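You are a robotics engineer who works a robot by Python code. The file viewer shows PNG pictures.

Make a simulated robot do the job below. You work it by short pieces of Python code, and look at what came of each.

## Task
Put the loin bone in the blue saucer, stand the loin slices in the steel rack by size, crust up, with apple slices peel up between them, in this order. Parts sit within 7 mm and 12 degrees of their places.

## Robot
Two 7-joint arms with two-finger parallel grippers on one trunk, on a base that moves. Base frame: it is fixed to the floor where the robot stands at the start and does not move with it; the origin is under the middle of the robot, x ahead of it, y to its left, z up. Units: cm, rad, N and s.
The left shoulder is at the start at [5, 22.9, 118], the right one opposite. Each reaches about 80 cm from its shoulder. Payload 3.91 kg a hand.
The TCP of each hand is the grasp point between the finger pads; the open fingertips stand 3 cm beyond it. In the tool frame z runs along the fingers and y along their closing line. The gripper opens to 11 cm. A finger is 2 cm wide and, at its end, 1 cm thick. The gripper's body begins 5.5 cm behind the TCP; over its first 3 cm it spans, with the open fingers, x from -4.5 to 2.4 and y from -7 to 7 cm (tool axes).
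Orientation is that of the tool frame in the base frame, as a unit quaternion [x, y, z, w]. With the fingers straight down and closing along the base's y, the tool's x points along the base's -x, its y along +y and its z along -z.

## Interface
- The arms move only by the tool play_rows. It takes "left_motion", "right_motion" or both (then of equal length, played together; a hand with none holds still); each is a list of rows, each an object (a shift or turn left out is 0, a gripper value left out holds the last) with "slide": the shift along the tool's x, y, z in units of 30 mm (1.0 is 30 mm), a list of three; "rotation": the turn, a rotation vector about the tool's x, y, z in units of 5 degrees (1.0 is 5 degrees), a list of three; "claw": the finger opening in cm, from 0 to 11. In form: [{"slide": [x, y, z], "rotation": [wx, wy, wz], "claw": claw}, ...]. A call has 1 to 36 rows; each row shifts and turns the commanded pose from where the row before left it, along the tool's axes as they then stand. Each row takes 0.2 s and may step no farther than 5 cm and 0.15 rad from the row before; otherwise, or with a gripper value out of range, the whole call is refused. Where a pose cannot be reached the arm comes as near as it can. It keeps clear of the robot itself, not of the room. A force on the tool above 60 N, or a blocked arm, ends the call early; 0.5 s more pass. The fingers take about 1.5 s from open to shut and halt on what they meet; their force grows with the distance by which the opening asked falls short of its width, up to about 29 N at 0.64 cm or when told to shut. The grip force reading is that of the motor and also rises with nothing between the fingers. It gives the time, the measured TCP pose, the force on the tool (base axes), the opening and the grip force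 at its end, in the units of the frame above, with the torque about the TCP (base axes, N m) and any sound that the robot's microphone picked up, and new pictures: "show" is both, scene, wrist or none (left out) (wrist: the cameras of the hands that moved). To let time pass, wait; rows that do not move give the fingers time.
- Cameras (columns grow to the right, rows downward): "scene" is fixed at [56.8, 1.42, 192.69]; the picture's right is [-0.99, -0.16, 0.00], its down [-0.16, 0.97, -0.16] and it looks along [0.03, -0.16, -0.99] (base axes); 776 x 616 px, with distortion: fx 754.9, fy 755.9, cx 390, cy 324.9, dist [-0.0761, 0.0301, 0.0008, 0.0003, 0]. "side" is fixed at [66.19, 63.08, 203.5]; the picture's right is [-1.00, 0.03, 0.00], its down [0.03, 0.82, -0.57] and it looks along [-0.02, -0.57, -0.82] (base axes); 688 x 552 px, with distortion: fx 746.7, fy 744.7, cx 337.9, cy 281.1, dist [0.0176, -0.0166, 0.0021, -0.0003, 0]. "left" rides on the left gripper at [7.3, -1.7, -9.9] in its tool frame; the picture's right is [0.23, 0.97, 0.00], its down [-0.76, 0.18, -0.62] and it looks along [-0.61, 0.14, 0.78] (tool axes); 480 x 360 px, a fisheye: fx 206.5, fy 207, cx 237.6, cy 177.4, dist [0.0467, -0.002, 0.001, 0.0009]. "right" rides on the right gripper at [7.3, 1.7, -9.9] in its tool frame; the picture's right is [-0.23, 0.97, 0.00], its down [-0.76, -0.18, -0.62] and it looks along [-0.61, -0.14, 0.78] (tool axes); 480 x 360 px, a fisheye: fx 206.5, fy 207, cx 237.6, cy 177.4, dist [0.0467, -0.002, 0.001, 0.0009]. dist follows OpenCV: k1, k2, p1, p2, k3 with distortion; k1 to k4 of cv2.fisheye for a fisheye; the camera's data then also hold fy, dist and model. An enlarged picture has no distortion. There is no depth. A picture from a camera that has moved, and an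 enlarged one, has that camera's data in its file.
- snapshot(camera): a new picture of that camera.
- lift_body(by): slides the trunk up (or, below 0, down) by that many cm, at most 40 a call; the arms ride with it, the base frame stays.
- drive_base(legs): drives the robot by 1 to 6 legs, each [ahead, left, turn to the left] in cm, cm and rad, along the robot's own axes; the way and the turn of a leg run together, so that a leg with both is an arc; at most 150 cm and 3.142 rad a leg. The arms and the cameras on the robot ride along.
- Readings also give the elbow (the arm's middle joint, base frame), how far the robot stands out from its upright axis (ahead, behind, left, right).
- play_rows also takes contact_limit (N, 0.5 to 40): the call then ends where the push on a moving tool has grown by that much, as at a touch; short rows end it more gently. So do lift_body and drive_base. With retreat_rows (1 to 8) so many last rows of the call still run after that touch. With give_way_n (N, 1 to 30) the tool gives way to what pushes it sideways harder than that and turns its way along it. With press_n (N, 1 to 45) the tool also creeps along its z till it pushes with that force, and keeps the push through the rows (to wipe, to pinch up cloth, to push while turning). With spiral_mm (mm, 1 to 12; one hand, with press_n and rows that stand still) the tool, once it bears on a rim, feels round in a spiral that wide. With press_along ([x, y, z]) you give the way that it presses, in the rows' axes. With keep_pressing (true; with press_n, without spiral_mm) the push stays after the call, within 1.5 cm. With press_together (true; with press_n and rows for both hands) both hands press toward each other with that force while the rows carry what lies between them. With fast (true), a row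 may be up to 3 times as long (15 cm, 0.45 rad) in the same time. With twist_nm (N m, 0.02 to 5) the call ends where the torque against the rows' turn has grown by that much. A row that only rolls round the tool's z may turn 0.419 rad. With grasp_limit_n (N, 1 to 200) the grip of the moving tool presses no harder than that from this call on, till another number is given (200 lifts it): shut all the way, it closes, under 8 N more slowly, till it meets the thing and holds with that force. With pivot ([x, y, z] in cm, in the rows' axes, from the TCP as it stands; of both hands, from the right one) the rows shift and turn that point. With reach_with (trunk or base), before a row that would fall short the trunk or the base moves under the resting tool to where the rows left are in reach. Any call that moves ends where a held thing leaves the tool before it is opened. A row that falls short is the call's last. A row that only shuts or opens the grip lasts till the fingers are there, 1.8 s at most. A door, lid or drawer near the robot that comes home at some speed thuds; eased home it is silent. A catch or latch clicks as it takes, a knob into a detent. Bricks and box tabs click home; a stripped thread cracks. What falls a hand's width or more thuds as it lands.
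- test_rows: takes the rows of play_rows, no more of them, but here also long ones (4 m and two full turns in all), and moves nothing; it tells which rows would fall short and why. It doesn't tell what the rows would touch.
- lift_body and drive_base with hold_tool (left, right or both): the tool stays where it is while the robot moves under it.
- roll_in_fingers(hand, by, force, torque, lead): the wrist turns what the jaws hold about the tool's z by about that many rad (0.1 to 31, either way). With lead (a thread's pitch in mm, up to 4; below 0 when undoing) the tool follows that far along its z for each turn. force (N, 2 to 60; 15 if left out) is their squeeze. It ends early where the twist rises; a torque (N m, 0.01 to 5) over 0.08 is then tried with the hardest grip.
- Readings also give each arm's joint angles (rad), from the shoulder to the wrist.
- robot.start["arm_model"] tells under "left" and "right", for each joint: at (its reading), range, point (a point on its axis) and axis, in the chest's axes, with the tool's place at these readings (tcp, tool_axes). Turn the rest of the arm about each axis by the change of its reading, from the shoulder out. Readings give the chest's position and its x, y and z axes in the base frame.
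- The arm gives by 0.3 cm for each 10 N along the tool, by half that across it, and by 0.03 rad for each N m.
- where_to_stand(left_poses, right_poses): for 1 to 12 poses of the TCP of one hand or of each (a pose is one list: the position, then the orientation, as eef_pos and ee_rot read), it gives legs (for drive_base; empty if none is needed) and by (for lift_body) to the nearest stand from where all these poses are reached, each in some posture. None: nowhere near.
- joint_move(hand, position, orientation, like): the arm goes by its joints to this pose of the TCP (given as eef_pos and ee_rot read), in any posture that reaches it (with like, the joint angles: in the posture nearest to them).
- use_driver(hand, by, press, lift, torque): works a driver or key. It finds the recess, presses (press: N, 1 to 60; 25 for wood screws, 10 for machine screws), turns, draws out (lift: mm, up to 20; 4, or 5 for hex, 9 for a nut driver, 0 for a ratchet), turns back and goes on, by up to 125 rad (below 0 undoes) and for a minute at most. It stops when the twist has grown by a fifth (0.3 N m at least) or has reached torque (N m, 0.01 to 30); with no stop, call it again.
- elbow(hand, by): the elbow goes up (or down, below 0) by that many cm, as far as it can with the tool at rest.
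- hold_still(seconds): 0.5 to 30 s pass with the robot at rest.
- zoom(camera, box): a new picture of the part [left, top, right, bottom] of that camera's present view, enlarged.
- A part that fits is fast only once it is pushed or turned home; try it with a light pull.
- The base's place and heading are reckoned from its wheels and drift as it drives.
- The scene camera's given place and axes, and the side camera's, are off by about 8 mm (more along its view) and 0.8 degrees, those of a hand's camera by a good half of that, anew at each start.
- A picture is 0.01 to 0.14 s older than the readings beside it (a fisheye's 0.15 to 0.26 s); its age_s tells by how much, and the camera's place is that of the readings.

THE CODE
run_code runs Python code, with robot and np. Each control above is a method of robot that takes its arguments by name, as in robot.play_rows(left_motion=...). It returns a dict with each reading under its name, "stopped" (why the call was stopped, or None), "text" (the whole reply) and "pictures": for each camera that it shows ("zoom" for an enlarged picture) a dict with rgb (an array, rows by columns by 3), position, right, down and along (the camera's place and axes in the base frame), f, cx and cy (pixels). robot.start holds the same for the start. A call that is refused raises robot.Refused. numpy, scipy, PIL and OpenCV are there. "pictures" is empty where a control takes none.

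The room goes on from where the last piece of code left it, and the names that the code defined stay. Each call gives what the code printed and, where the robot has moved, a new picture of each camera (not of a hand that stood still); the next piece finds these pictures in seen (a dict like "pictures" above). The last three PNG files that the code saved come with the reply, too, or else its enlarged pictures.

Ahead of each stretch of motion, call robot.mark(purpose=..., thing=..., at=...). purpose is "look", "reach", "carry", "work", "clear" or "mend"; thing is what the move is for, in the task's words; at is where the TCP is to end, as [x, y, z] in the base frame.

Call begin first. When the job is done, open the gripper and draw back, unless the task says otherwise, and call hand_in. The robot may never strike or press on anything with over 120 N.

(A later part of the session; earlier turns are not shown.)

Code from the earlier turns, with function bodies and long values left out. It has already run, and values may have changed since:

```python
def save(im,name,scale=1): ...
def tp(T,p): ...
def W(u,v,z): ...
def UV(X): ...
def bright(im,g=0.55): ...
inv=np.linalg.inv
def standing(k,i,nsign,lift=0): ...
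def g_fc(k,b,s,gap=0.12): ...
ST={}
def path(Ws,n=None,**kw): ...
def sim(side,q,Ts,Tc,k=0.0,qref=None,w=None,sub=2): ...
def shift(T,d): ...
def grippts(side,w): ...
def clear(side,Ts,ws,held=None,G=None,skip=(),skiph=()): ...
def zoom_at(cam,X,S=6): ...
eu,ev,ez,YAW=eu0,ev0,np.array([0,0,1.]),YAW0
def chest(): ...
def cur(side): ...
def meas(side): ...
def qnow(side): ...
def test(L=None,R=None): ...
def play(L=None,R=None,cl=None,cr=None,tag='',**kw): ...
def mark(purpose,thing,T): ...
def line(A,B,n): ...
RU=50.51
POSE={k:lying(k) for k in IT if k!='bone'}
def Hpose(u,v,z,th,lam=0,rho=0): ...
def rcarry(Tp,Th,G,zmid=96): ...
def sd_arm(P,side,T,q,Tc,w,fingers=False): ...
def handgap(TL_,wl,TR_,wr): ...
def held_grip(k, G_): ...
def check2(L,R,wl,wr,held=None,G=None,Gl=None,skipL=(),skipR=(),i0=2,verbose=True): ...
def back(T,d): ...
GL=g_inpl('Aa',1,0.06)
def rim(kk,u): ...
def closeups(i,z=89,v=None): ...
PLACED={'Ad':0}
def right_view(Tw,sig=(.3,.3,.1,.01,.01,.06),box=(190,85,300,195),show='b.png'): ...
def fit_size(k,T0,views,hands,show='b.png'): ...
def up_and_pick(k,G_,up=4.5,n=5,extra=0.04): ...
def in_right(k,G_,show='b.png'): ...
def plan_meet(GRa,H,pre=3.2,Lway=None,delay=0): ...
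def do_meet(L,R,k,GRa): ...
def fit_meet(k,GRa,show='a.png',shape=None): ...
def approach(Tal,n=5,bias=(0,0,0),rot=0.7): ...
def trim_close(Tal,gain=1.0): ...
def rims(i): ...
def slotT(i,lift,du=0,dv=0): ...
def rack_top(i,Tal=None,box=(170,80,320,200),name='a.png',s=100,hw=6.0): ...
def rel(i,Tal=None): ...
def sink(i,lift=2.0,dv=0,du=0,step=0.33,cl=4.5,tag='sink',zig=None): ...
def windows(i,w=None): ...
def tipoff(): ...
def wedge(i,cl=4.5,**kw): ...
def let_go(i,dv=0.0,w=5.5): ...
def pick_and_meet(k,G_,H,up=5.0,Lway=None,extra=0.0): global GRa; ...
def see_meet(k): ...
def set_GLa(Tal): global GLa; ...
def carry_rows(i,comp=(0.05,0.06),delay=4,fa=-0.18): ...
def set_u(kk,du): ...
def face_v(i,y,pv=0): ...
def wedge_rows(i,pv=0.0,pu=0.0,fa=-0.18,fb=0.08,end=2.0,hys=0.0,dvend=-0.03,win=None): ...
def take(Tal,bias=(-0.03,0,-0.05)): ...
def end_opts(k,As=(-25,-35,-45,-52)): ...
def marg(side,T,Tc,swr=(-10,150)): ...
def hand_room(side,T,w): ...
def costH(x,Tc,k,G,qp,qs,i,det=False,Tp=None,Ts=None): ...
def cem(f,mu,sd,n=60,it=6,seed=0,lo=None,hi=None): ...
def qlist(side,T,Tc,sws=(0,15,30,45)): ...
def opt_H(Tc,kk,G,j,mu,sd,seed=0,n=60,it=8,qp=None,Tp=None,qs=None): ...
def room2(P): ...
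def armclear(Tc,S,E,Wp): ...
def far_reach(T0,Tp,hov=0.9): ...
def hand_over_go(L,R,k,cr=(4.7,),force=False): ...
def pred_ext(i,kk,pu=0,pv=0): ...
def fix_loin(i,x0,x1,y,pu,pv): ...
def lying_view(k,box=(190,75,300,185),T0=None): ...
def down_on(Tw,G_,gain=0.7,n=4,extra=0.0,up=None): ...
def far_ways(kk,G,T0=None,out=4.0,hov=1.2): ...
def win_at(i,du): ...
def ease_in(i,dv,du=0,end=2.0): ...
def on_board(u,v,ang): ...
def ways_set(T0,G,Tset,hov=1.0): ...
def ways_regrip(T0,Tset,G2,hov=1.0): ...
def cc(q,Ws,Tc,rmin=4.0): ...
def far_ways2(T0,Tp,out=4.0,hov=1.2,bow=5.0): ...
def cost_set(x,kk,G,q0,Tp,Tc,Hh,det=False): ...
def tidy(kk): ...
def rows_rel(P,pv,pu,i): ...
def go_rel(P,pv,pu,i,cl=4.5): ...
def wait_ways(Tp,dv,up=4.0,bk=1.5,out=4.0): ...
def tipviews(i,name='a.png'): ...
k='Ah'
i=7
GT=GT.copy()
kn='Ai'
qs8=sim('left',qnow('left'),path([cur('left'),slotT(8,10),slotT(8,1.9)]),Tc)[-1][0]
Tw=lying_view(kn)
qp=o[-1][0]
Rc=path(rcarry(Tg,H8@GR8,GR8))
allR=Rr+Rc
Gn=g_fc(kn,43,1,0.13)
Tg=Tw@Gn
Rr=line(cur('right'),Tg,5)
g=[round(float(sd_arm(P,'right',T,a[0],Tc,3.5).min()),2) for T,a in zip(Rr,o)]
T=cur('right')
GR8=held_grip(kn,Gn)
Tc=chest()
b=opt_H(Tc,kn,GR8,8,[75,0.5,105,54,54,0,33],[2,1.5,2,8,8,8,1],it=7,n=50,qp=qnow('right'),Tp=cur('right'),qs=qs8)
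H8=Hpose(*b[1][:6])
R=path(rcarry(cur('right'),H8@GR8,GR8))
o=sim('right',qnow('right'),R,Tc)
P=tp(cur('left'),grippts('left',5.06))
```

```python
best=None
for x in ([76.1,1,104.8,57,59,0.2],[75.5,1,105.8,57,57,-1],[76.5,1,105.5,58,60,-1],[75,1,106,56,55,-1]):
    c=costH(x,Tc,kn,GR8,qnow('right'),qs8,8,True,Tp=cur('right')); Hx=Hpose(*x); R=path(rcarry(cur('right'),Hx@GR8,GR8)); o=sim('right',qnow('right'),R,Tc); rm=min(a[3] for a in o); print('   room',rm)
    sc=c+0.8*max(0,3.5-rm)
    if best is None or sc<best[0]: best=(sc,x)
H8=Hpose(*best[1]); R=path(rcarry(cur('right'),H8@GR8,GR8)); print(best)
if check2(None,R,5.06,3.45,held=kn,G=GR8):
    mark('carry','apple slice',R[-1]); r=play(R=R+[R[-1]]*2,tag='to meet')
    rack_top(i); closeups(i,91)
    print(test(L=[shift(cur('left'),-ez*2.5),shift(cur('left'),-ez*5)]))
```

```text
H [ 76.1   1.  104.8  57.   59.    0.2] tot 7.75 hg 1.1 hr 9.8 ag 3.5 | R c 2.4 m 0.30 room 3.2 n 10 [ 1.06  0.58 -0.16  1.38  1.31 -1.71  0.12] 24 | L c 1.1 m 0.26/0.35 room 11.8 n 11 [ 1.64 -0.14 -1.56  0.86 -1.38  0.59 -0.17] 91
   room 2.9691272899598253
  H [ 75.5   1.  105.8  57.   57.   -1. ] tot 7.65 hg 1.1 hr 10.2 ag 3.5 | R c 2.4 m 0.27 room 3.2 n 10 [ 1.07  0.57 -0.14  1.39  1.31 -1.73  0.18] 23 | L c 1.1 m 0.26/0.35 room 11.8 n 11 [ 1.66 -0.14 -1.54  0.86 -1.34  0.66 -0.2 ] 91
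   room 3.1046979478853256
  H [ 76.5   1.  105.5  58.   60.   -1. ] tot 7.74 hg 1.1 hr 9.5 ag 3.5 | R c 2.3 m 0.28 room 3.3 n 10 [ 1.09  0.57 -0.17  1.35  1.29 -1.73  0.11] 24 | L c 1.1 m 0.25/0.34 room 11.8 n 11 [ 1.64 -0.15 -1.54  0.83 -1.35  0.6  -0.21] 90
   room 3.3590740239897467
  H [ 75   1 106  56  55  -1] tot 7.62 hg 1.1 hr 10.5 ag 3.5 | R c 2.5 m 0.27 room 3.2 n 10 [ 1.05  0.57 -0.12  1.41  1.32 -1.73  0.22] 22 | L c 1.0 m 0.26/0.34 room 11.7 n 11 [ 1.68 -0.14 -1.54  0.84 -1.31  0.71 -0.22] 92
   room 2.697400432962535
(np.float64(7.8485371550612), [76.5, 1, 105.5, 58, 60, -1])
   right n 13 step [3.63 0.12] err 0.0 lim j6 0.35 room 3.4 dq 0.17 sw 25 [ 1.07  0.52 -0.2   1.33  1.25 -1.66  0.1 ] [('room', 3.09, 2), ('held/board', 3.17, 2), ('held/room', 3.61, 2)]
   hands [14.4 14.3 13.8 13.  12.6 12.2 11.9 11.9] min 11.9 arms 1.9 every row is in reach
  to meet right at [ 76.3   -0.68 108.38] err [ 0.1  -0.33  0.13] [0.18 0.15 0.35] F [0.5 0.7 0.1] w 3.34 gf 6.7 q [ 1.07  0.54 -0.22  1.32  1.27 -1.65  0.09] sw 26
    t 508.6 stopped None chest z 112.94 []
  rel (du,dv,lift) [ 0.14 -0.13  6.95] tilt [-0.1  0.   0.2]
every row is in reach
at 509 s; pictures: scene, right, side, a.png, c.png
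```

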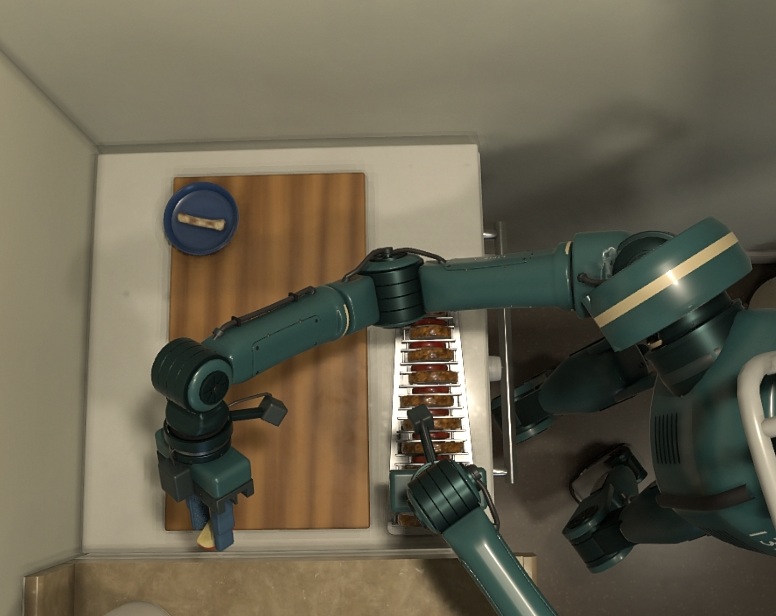

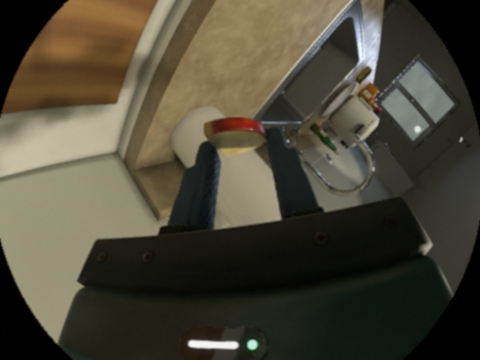

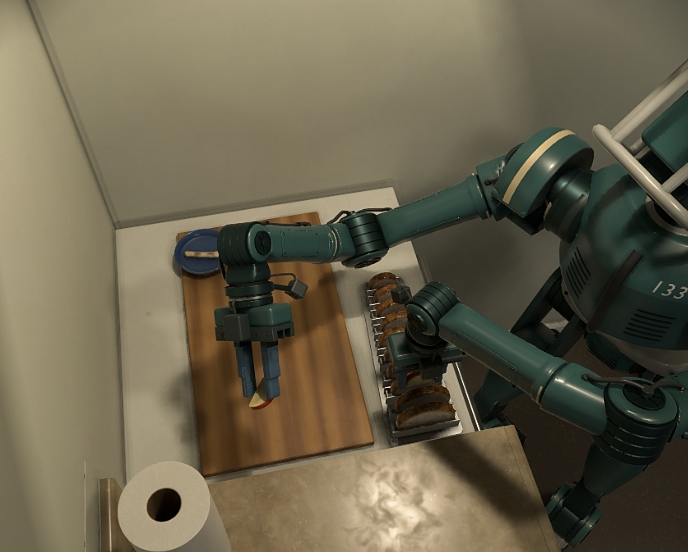

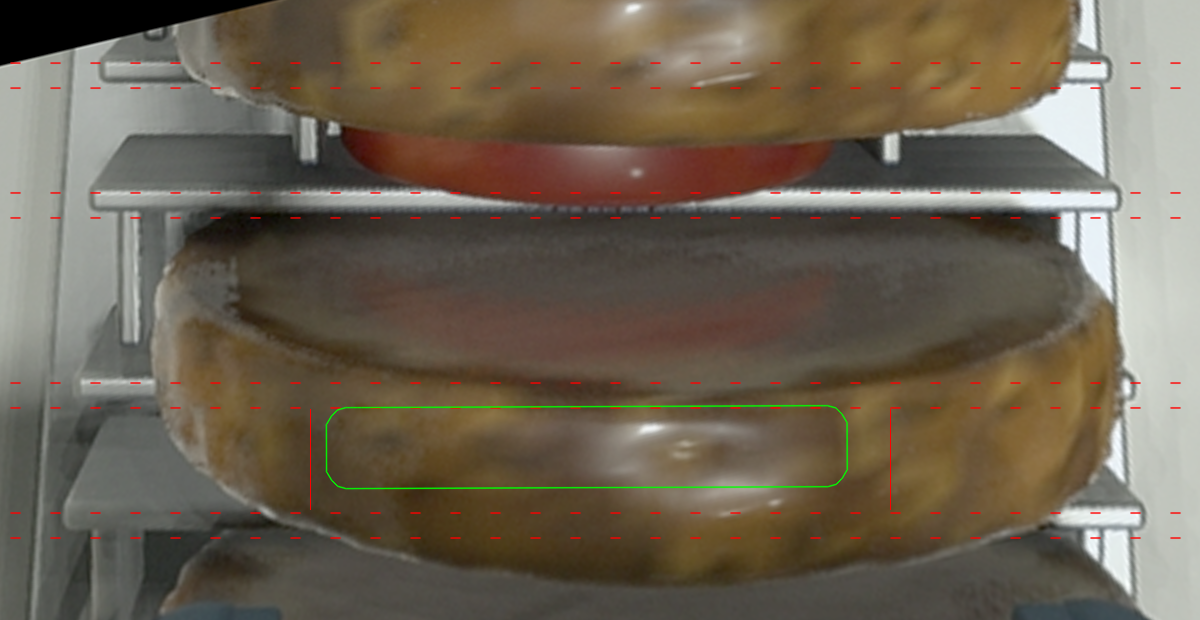

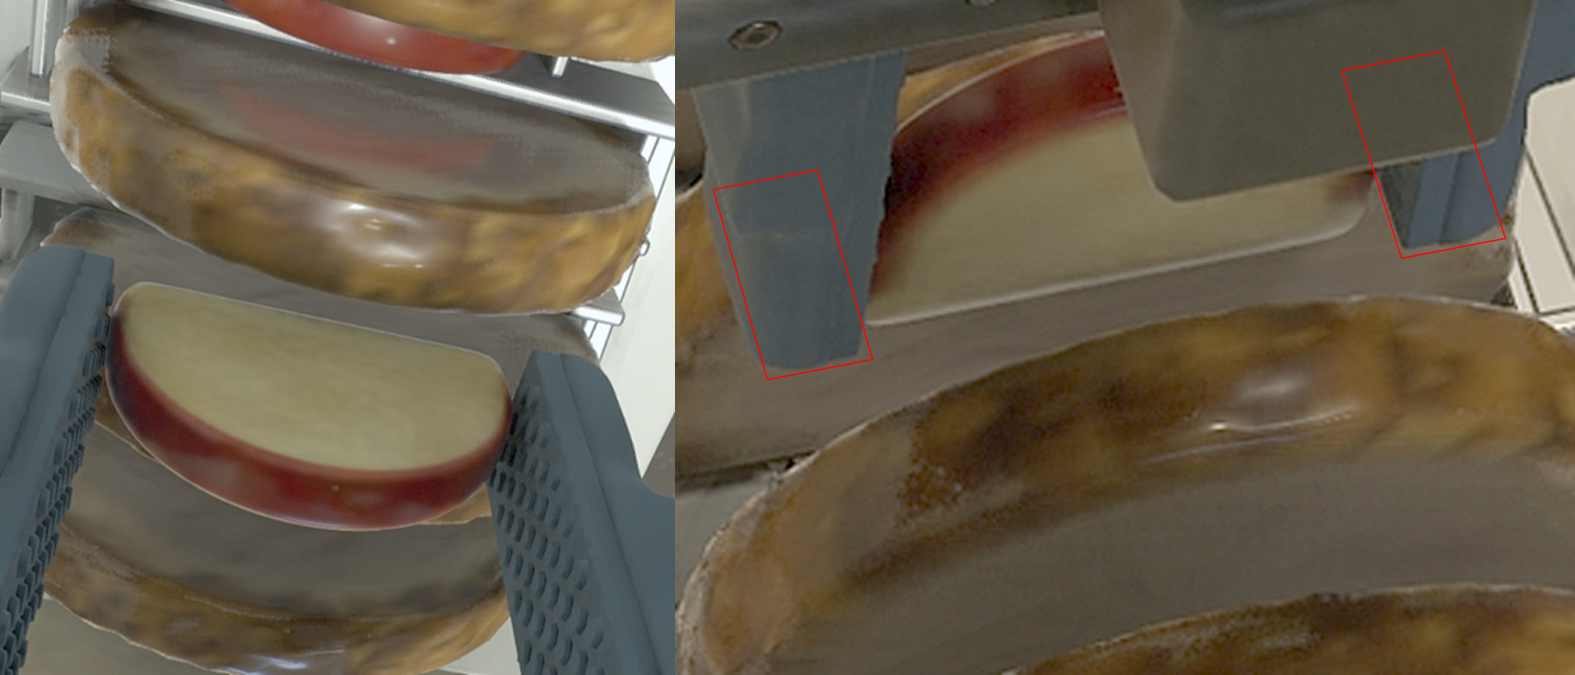

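```python
T=inv(GL).copy(); T[:3,3]=[0,0,2.95]; GLa=inv(T)
pv,pu=-0.08,-0.055
fix_loin(i,152,1123,585,pu,pv); print('face_v',face_v(i,585,pv))
print(windows(i)); print([np.round(win_at(i,d),2).tolist() for d in (-0.3,-0.2,-0.1,0,0.1,0.2)]); print(rel(i),tipoff())
```

```text
Ld pred (150, 1125, 594) now du -0.12 dv -0.01 face -0.91
face_v -0.9560948006190247
(np.float64(0.45), np.float64(-0.0), np.float64(6.77), np.float64(7.22))
[[0.0, -0.3, 6.8, 7.07], [0.0, -0.2, 6.74, 7.12], [0.0, -0.1, 6.71, 7.17], [0.0, 0.0, 6.77, 7.22], [0.0, 0.1, 6.82, 7.27], [0.0, 0.2, 6.87, 7.31]]
[ 0.136 -0.134  6.913] 0.7100000000000002
at 509 s; pictures: none, as the robot has not moved
```

```python
P=[(0.05,-0.06,6.7),(-0.04,-0.06,6.4),(-0.05,-0.06,6.15),(-0.05,-0.06,5.95),(-0.05,-0.06,5.95),(-0.05,0.08,5.96),(-0.05,0.2,5.98),(-0.05,0.28,6.0),(-0.05,0.28,6.0)]
r=go_rel(P,pv,pu,i,cl=3.5)
```

```text
wedge left at [50.3  -2.58 95.03] err [-0.02 -0.04 -0.02] [-0.13  0.    0.28] F [-0.1 -0.5 -0.3] w 5.06 gf 6.6 q [ 1.82 -0.2  -1.78  1.38 -1.28  1.37 -0.57] sw 110
    t 511.0 stopped None chest z 112.94 []
  F [-0.1 -0.5 -0.3]
  rel (du,dv,lift) [-0.26  0.2   6.07] tilt [-0.1  0.   0.3]
at 511 s; pictures: scene, left, side, a.png, c.png
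```

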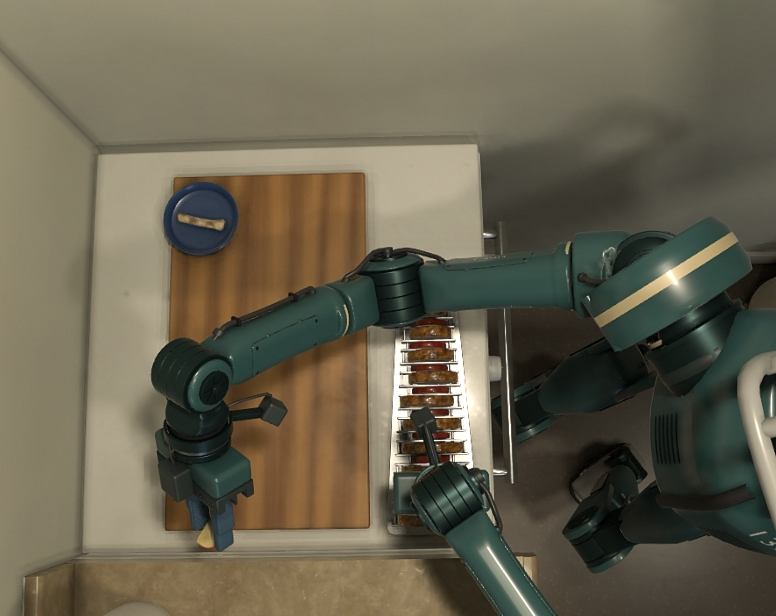

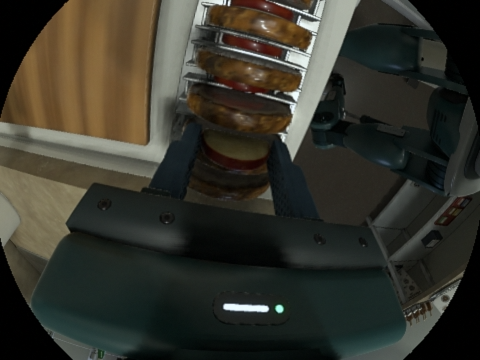

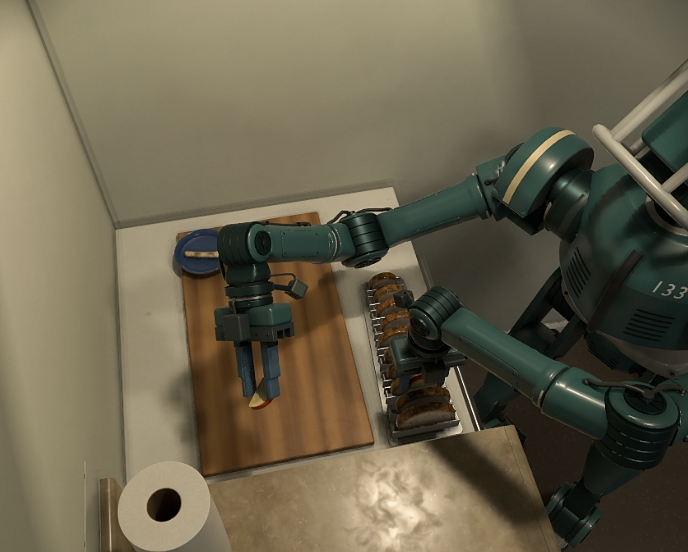

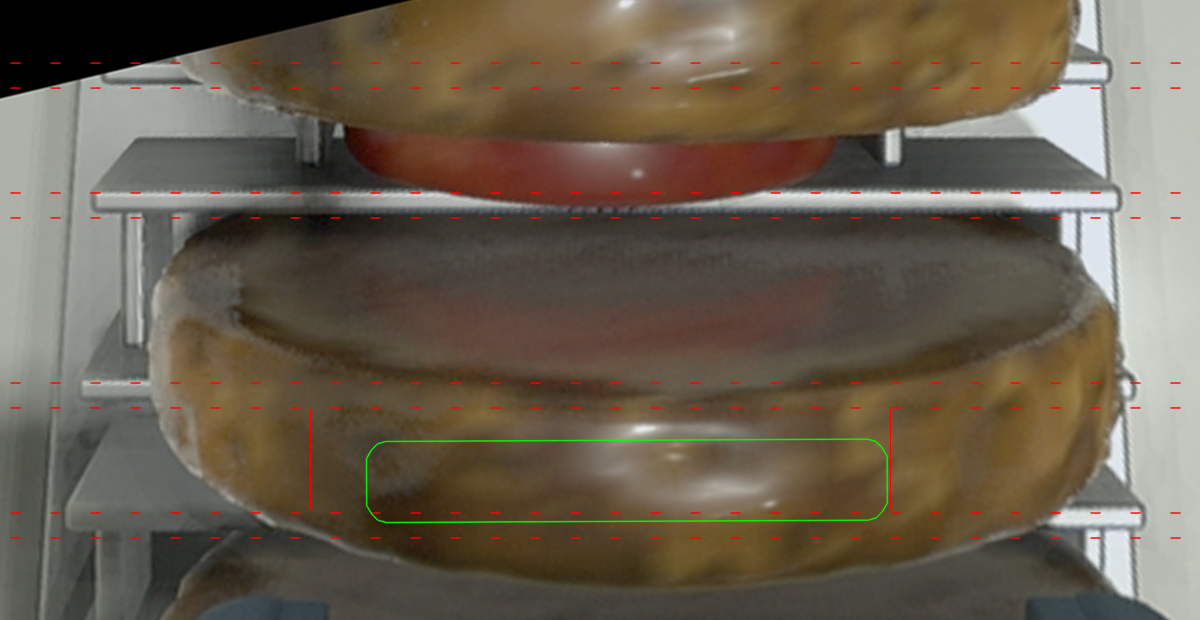

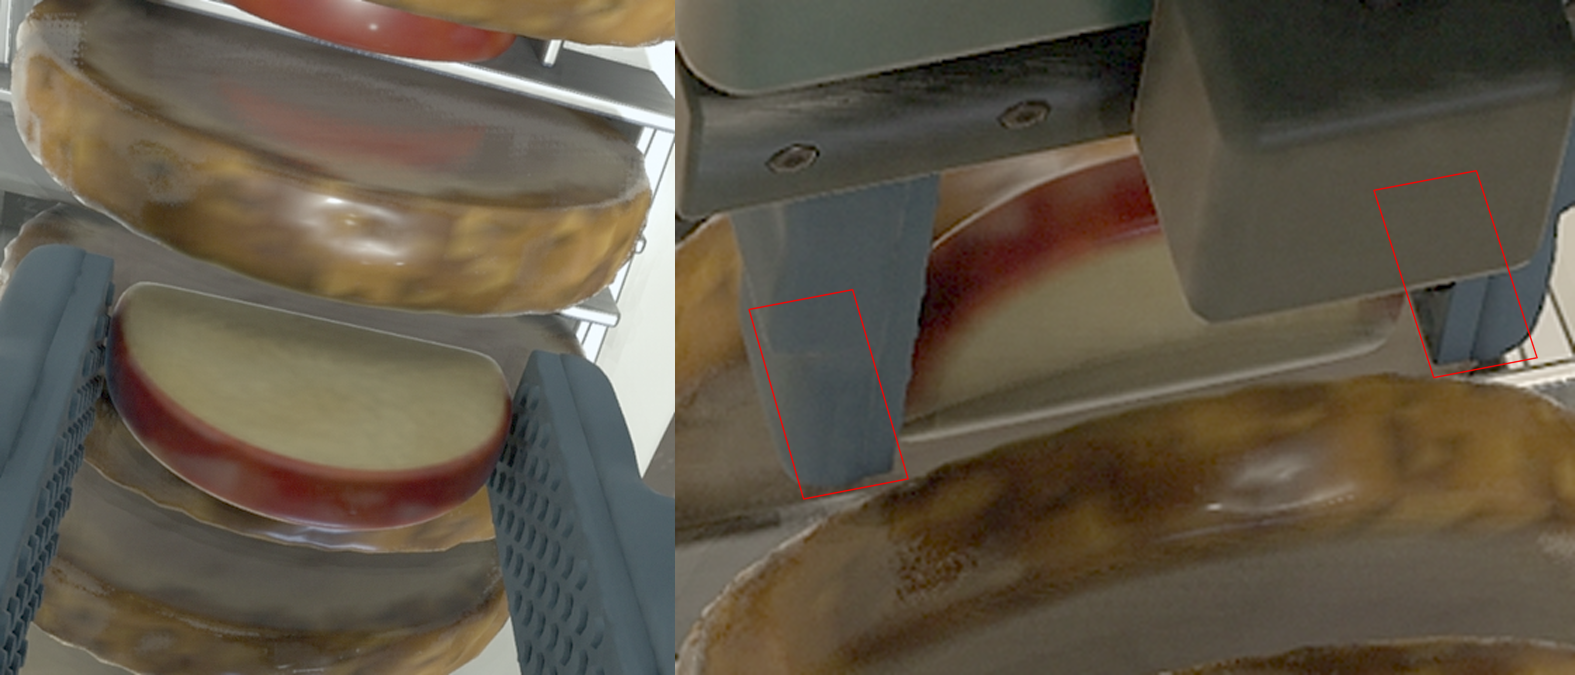

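```python
pv,pu=-0.06,-0.07
z0=rel(i)[2]
P=[(-0.17,0.18,z0-0.02),(-0.15,0.16,z0-0.22),(-0.14,0.15,z0-0.45),(-0.13,0.13,z0-0.68),(-0.11,0.07,z0-0.9),(-0.09,0.02,4.85),(-0.07,0.0,4.5),(-0.06,-0.01,4.1),(-0.05,-0.02,3.7),(-0.05,-0.03,3.3),(-0.05,-0.03,2.9),(-0.05,-0.03,2.55),(-0.05,-0.03,2.2),(-0.05,-0.03,1.9)]
r=go_rel(P,pv,pu,i,cl=4.0)
```

```text
wedge left at [50.53 -2.86 90.85] err [ 0.07 -0.03 -0.03] [-0.1   0.14  0.25] F [-0.9  0.3  0.5] w 5.06 gf 6.4 q [ 1.74 -0.22 -1.84  1.36 -1.33  1.31 -0.57] sw 110
    t 514.4 stopped None chest z 112.94 []
  F [-0.9  0.3  0.5]
  rel (du,dv,lift) [-0.04 -0.08  1.89] tilt [-0.1  0.1  0.2]
at 514 s; pictures: scene, left, side, a.png, c.png
```

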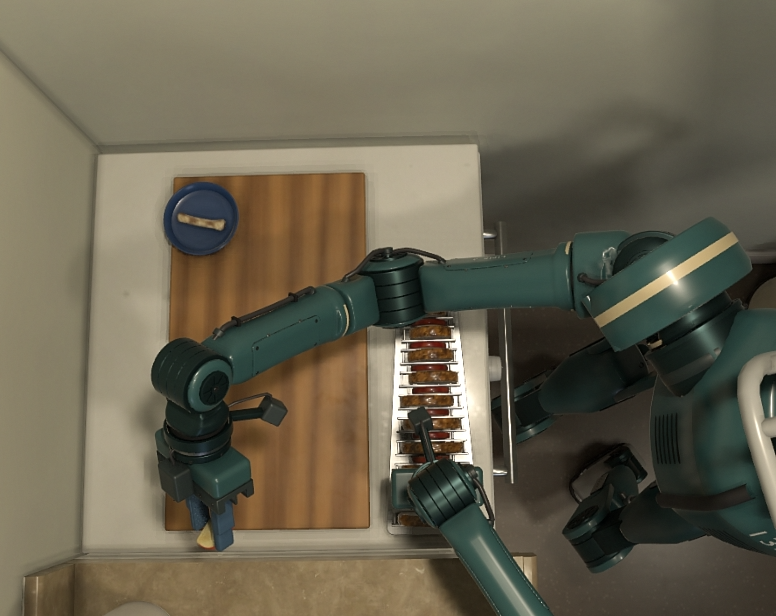

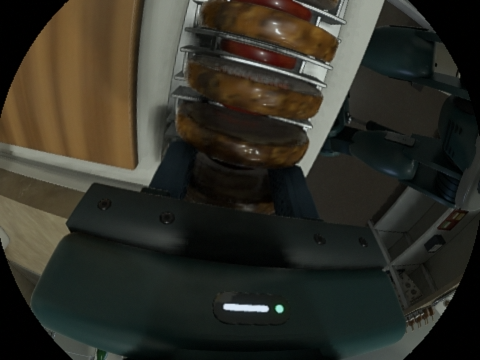

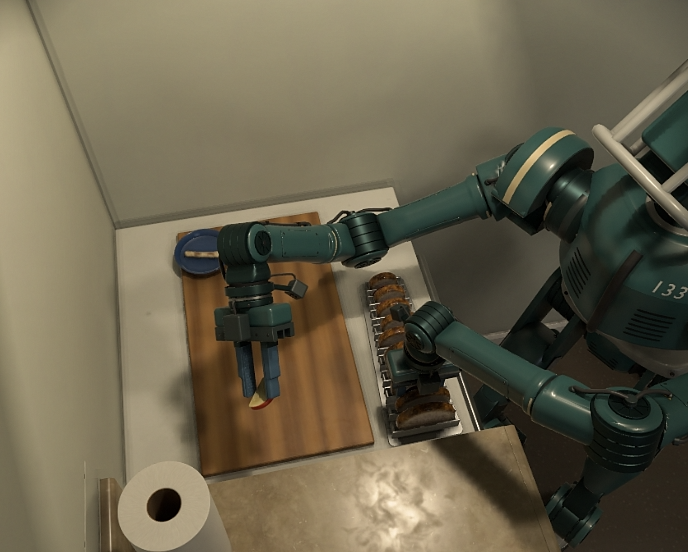

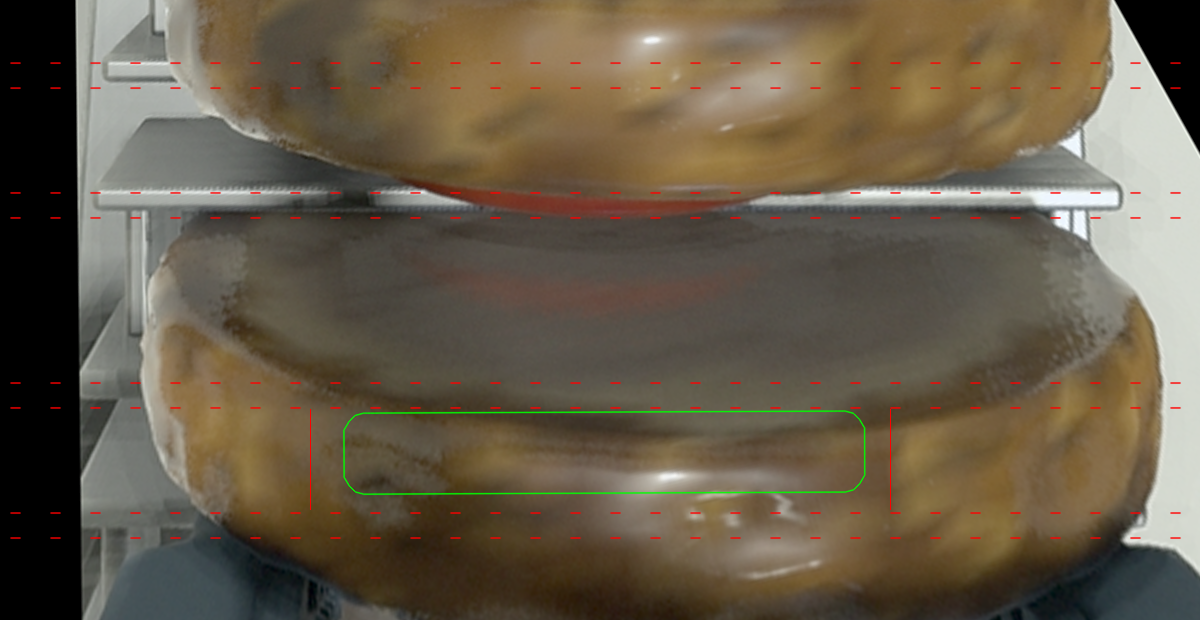

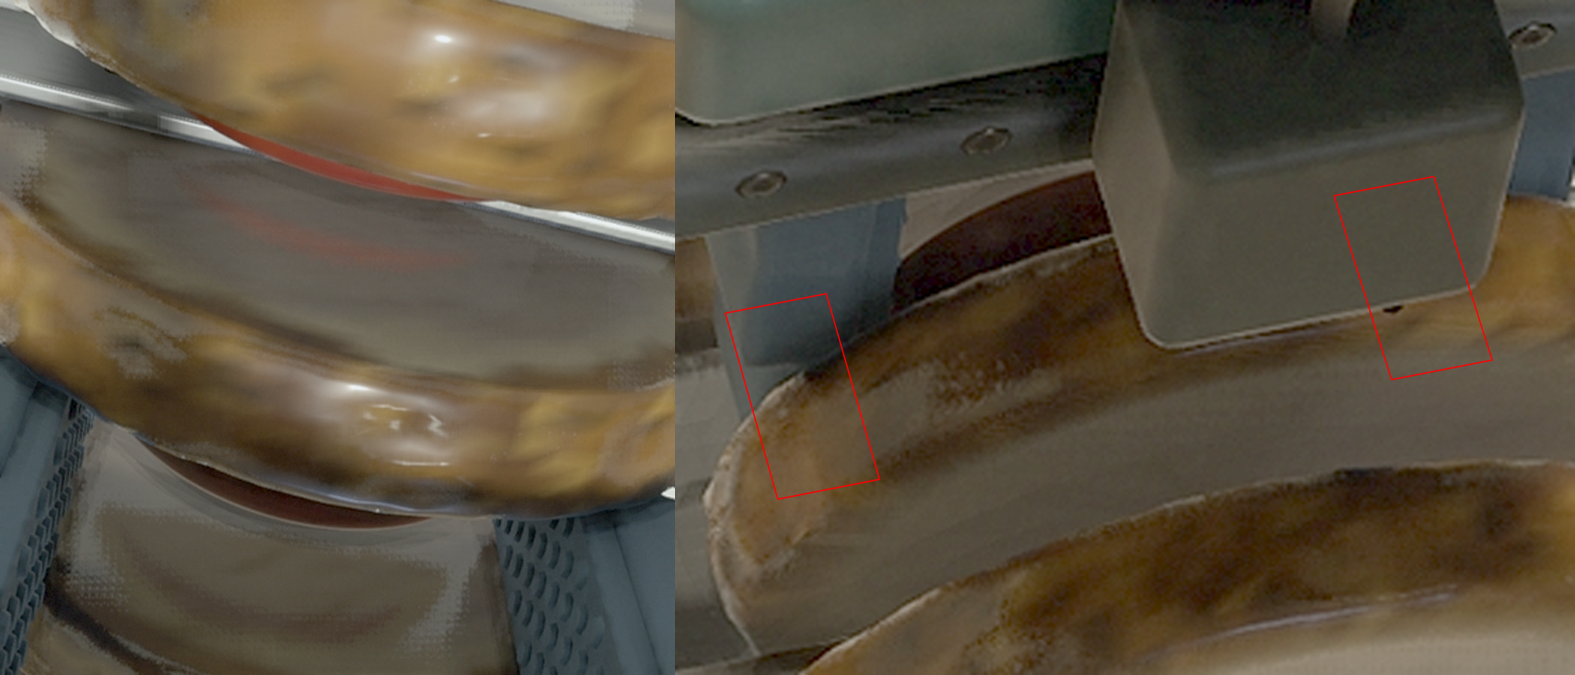

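```python
r=let_go(i,0.0)
POSE[k]=standing(k,i,-1); PLACED[k]=i; k=kn; GRa=GR8; H=H8
Hm=meas('right')@inv(GRa); T=Hm@GL; T0=cur('left')
Ws=[T0,(shift(T0,ez*2.5),0.55),(shift(T0,ez*6.0),0.8),shift(T0,ez*9+eu*1.0),back(T,9),(back(T,5.2),0.8),(back(T,3.2),0.5)]
L=path(Ws); print([UV(t[:3,3]).round(1).tolist() for t in L[:8]])
nrise=next(j for j,t in enumerate(L) if t[2,3]-T0[2,3]>6.5); print(nrise)
ok=check2(L,None,[5.5]*(nrise+1)+[6.4]*(len(L)-nrise-1),3.4,i0=nrise); print(ok)
o=sim('left',qnow('left'),L,chest()); print([round(float(sd_arm(tp(t,grippts('left',6.4)),'right',cur('right'),qnow('right'),chest(),3.4).min()),1) for t in L])
```

```text
open left at [50.53 -2.85 90.85] err [ 0.07 -0.03 -0.03] [-0.1   0.14  0.25] F [-0.1  0.3  0.1] w 5.45 gf 0.0 q [ 1.74 -0.22 -1.84  1.36 -1.33  1.31 -0.57] sw 110
    t 515.6 stopped None chest z 112.94 []
  rel (du,dv,lift) [-0.04 -0.07  1.89] tilt [-0.1  0.1  0.2]
[[50.5, -2.8, 91.0], [50.5, -2.8, 92.0], [50.5, -2.8, 94.1], [50.8, -2.8, 96.8], [51.7, -2.6, 99.4], [53.1, -1.9, 101.0], [54.5, -1.1, 102.1], [56.0, -0.3, 103.1]]
4
   left n 20 step [2.78 0.13] err 0.0 lim j2 0.18 room 12.0 dq 0.09 sw 93 [ 1.69 -0.04 -1.57  1.02 -1.41  0.59 -0.06] [('Li', 3.72, 4), ('Ld', 4.1, 4), ('Lc', 4.52, 4)]
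   hands [5.5 5.  5.  4.4 2.5 1.5 1.5 1.5] min 1.5 arms 4.1 every row is in reach
True
[8.0, 8.0, 8.1, 8.7, 9.0, 9.5, 9.1, 9.3, 9.3, 9.2, 9.9, 9.7, 9.1, 7.8, 6.1, 4.7, 4.1, 3.9, 3.9, 3.9]
at 516 s; pictures: scene, left, side, c.png, a.png
```

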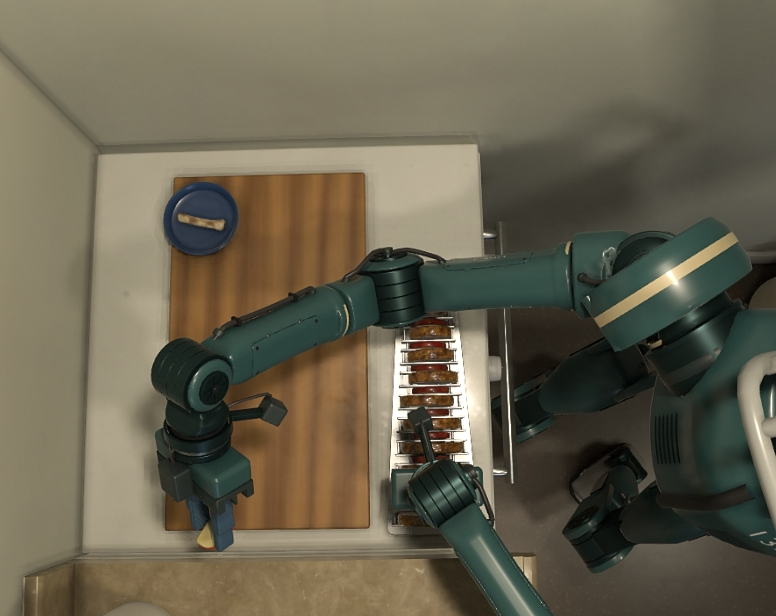

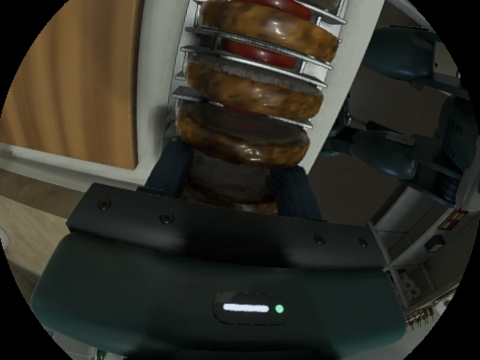

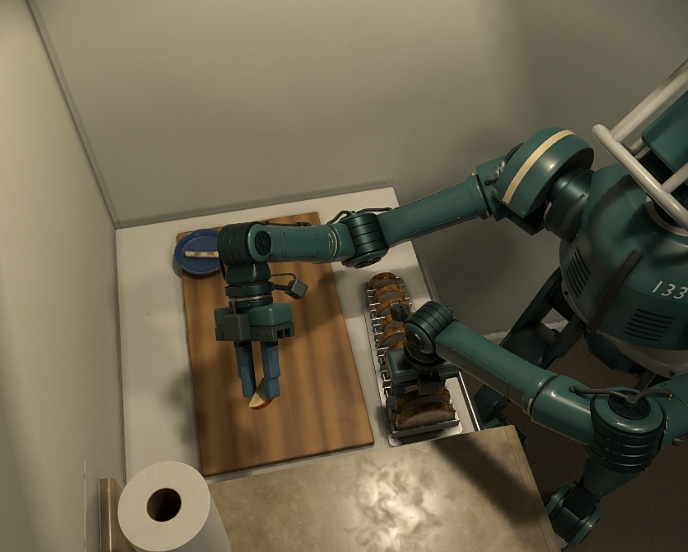

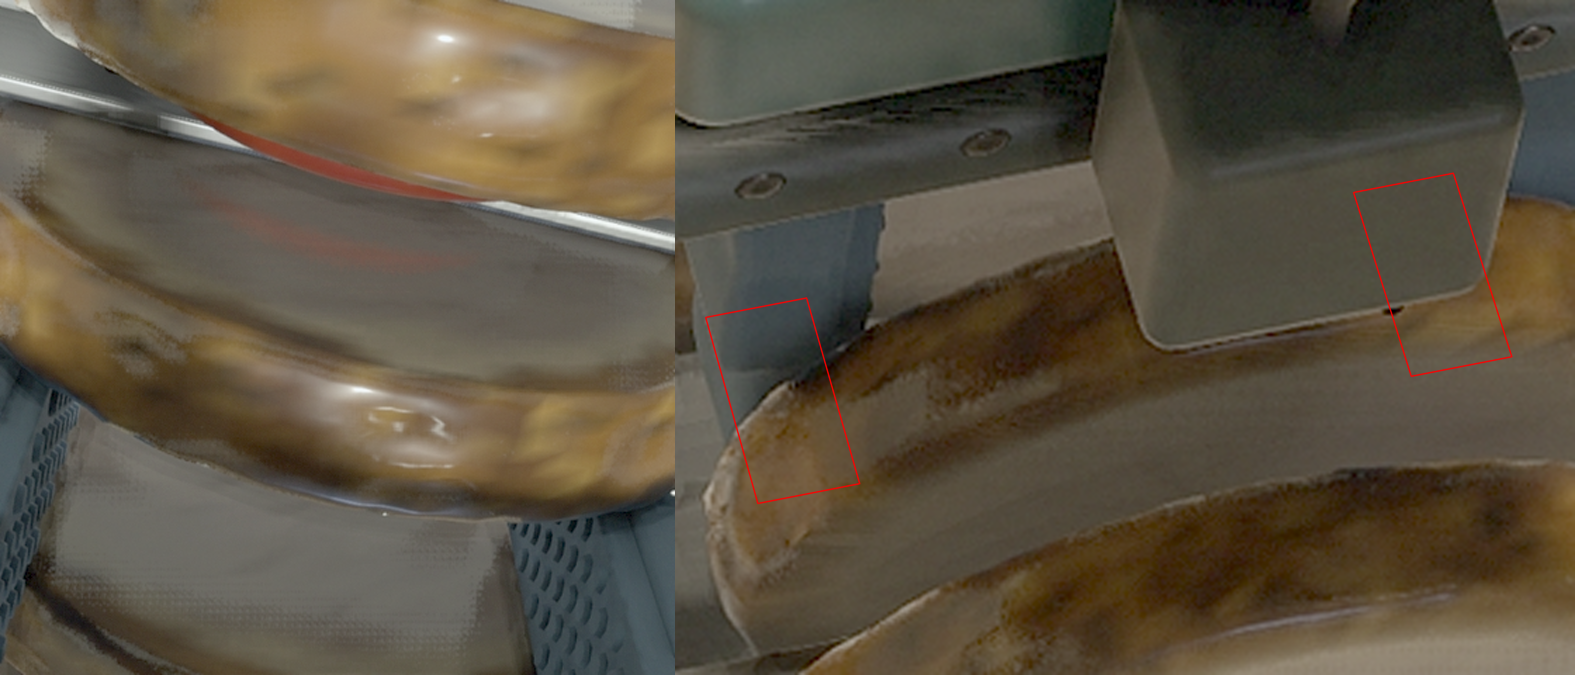

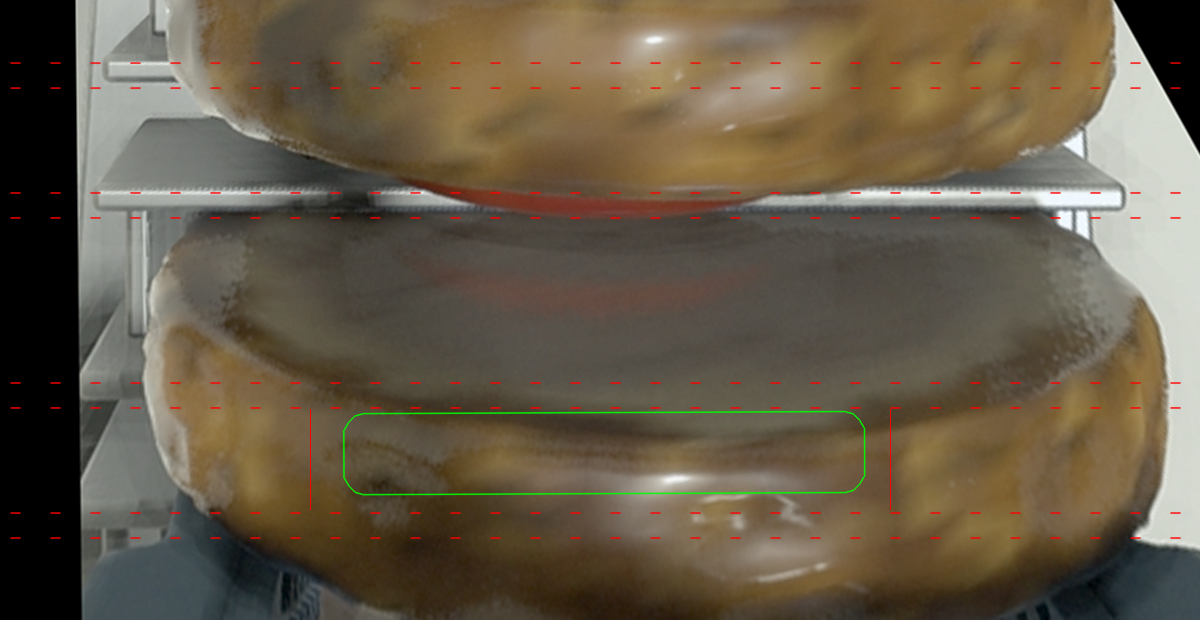

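```python
Ws=[T0,(shift(T0,ez*2.0),0.45),(shift(T0,ez*4.5),0.6),(shift(T0,ez*7.0),0.8),shift(T0,ez*10+eu*1.0),back(T,9),(back(T,5.2),0.8),(back(T,3.2),0.5)]
L=path(Ws); print([UV(t[:3,3]).round(2).tolist() for t in L[:8]])
nrise=next(j for j,t in enumerate(L) if t[2,3]-T0[2,3]>6.5)
ok=check2(L,None,[5.5]*(nrise+1)+[6.4]*(len(L)-nrise-1),3.4,i0=nrise)
if ok:
    mark('reach','apple slice',L[-1]); r=play(L=L+[L[-1]]*2,cl=[None]*(nrise+2)+[6.4],tag='meet')
    if not r['stopped']: Tal=see_meet(k)
    V=zoom_at('scene',W(RU,-3,88),5); save(bright(V['rgb'],0.6),'c.png')
```

```text
[[50.46, -2.83, 91.02], [50.46, -2.83, 91.79], [50.46, -2.83, 93.4], [50.5, -2.83, 95.62], [50.87, -2.79, 98.32], [51.88, -2.49, 100.67], [53.28, -1.82, 102.05], [54.75, -1.01, 103.03]]
   left n 21 step [2.72 0.13] err 0.0 lim j2 0.18 room 12.0 dq 0.09 sw 93 [ 1.69 -0.04 -1.57  1.02 -1.41  0.59 -0.06] [('Li', 2.88, 4), ('Ld', 3.25, 4), ('Lc', 4.01, 4)]
   hands [5.5 5.1 5.1 4.4 2.4 1.5 1.5 1.5] min 1.5 arms 4.1 every row is in reach
  meet left at [ 72.18   3.56 108.76] err [0.03 0.01 0.04] [-0.03  0.13  0.05] F [-0.3 -0.2 -0.2] w 6.37 gf 0.0 q [ 1.68 -0.04 -1.56  1.01 -1.42  0.6  -0.07] sw 93
    t 520.3 stopped None chest z 113.31 []
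  shift [0.02 0.   0.02] turn [-0.9 -0.3 -0.6] n [78] inl 0.97 
  shift [-0.   -0.02 -0.  ] turn [ 0.6 -0.1  0.1] n [51] inl 0.98 
[0.07 0.06 6.2 ] [0.06 0.04 6.2 ] [-0.6 -0.3  0.4] left err (tool) [ 0.05 -0.03 -0.  ]
at 520 s; pictures: scene, left, side, b.png, a.png, c.png
```

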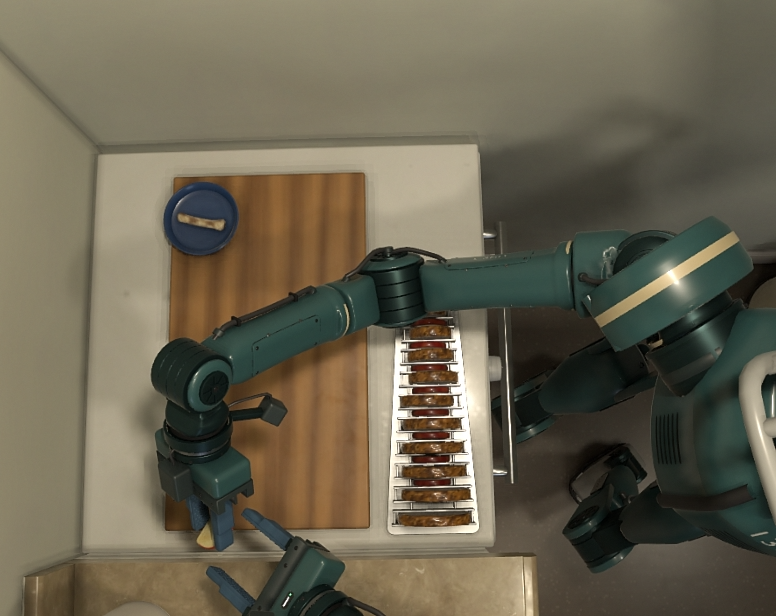

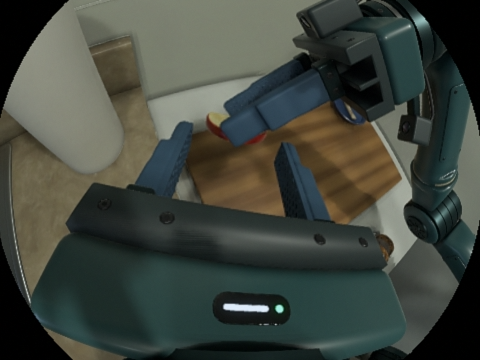

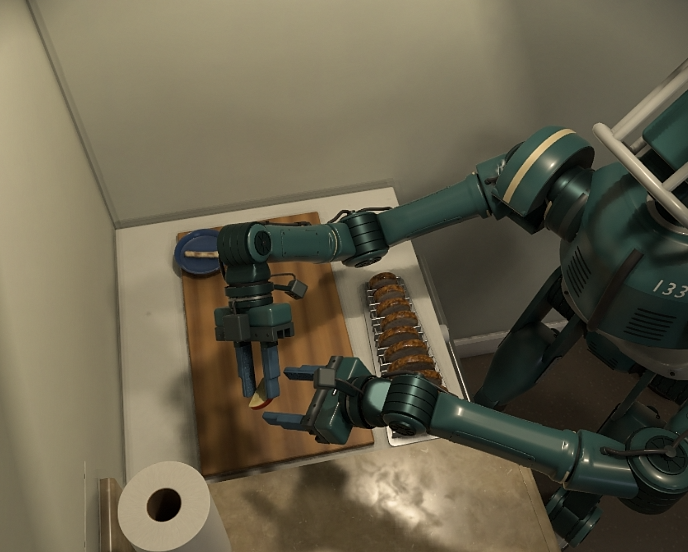

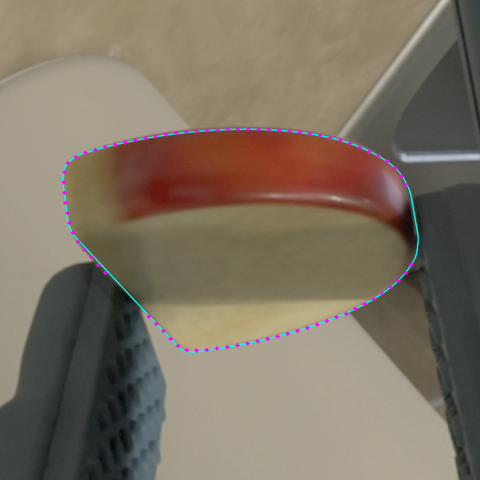

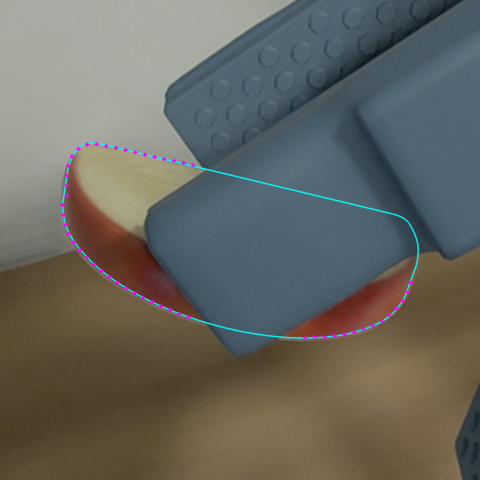

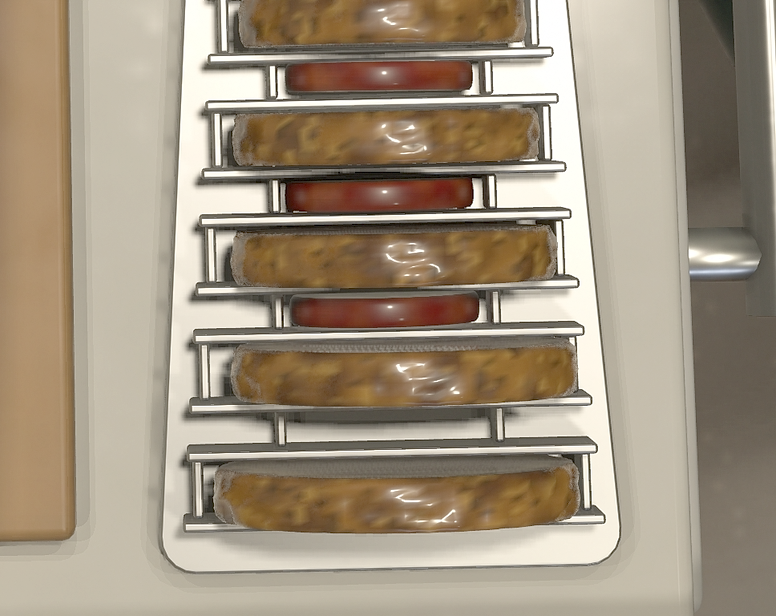

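```python
Tl=meas('left')@Tal@inv(GT); print('gap at the grip',handgap(Tl,6.4,meas('right'),3.4),handgap(Tl,5.1,meas('right'),4.3),handgap(back(Tl,-0.3),6.4,meas('right'),3.4))
Tal=take(Tal,bias=(0,0,0.04)); print(Tal[:3,3].round(2),GT[:3,3])
```

```text
gap at the grip 1.4704243340619574 0.966163660369016 1.4592662753426886
  approach left at [ 74.64   1.85 107.05] err [ 0.04 -0.09  0.01] [-0.27  0.   -0.08] F [1.3 0.1 0.1] w 6.37 gf 0.1 q [ 1.62 -0.17 -1.51  0.8  -1.36  0.61 -0.23] sw 88
    t 522.5 stopped None chest z 113.31 []
  moved (tool) [0.03 0.1  3.45] asked [0.03 0.01 3.38]
  shift [0.03 0.06 0.04] turn [ 0.3  0.  -0.1] n [39] inl 0.74 
  in left hand: off-plane 0.07 along -0.03 past 0.28 tilt [-0.1 -0.3 -0.1]
  close left at [ 74.64   1.86 107.06] err [ 0.04 -0.08  0.02] [-0.22 -0.02 -0.11] F [0.5 0.7 0.7] w 5.22 gf 5.7 q [ 1.62 -0.17 -1.51  0.8  -1.36  0.61 -0.23] sw 88
    t 524.0 stopped None chest z 113.31 []
  shift [-0.01  0.04  0.01] turn [ 0.1 -0.2 -0.1] n [34] inl 0.94 
  in left hand: off-plane 0.07 along 0.01 past 0.26 tilt [-0.2 -0.5 -0.2]
[0.07 0.01 2.74] [0.05 0.   2.78]
at 524 s; pictures: scene, left, side, b.png
```

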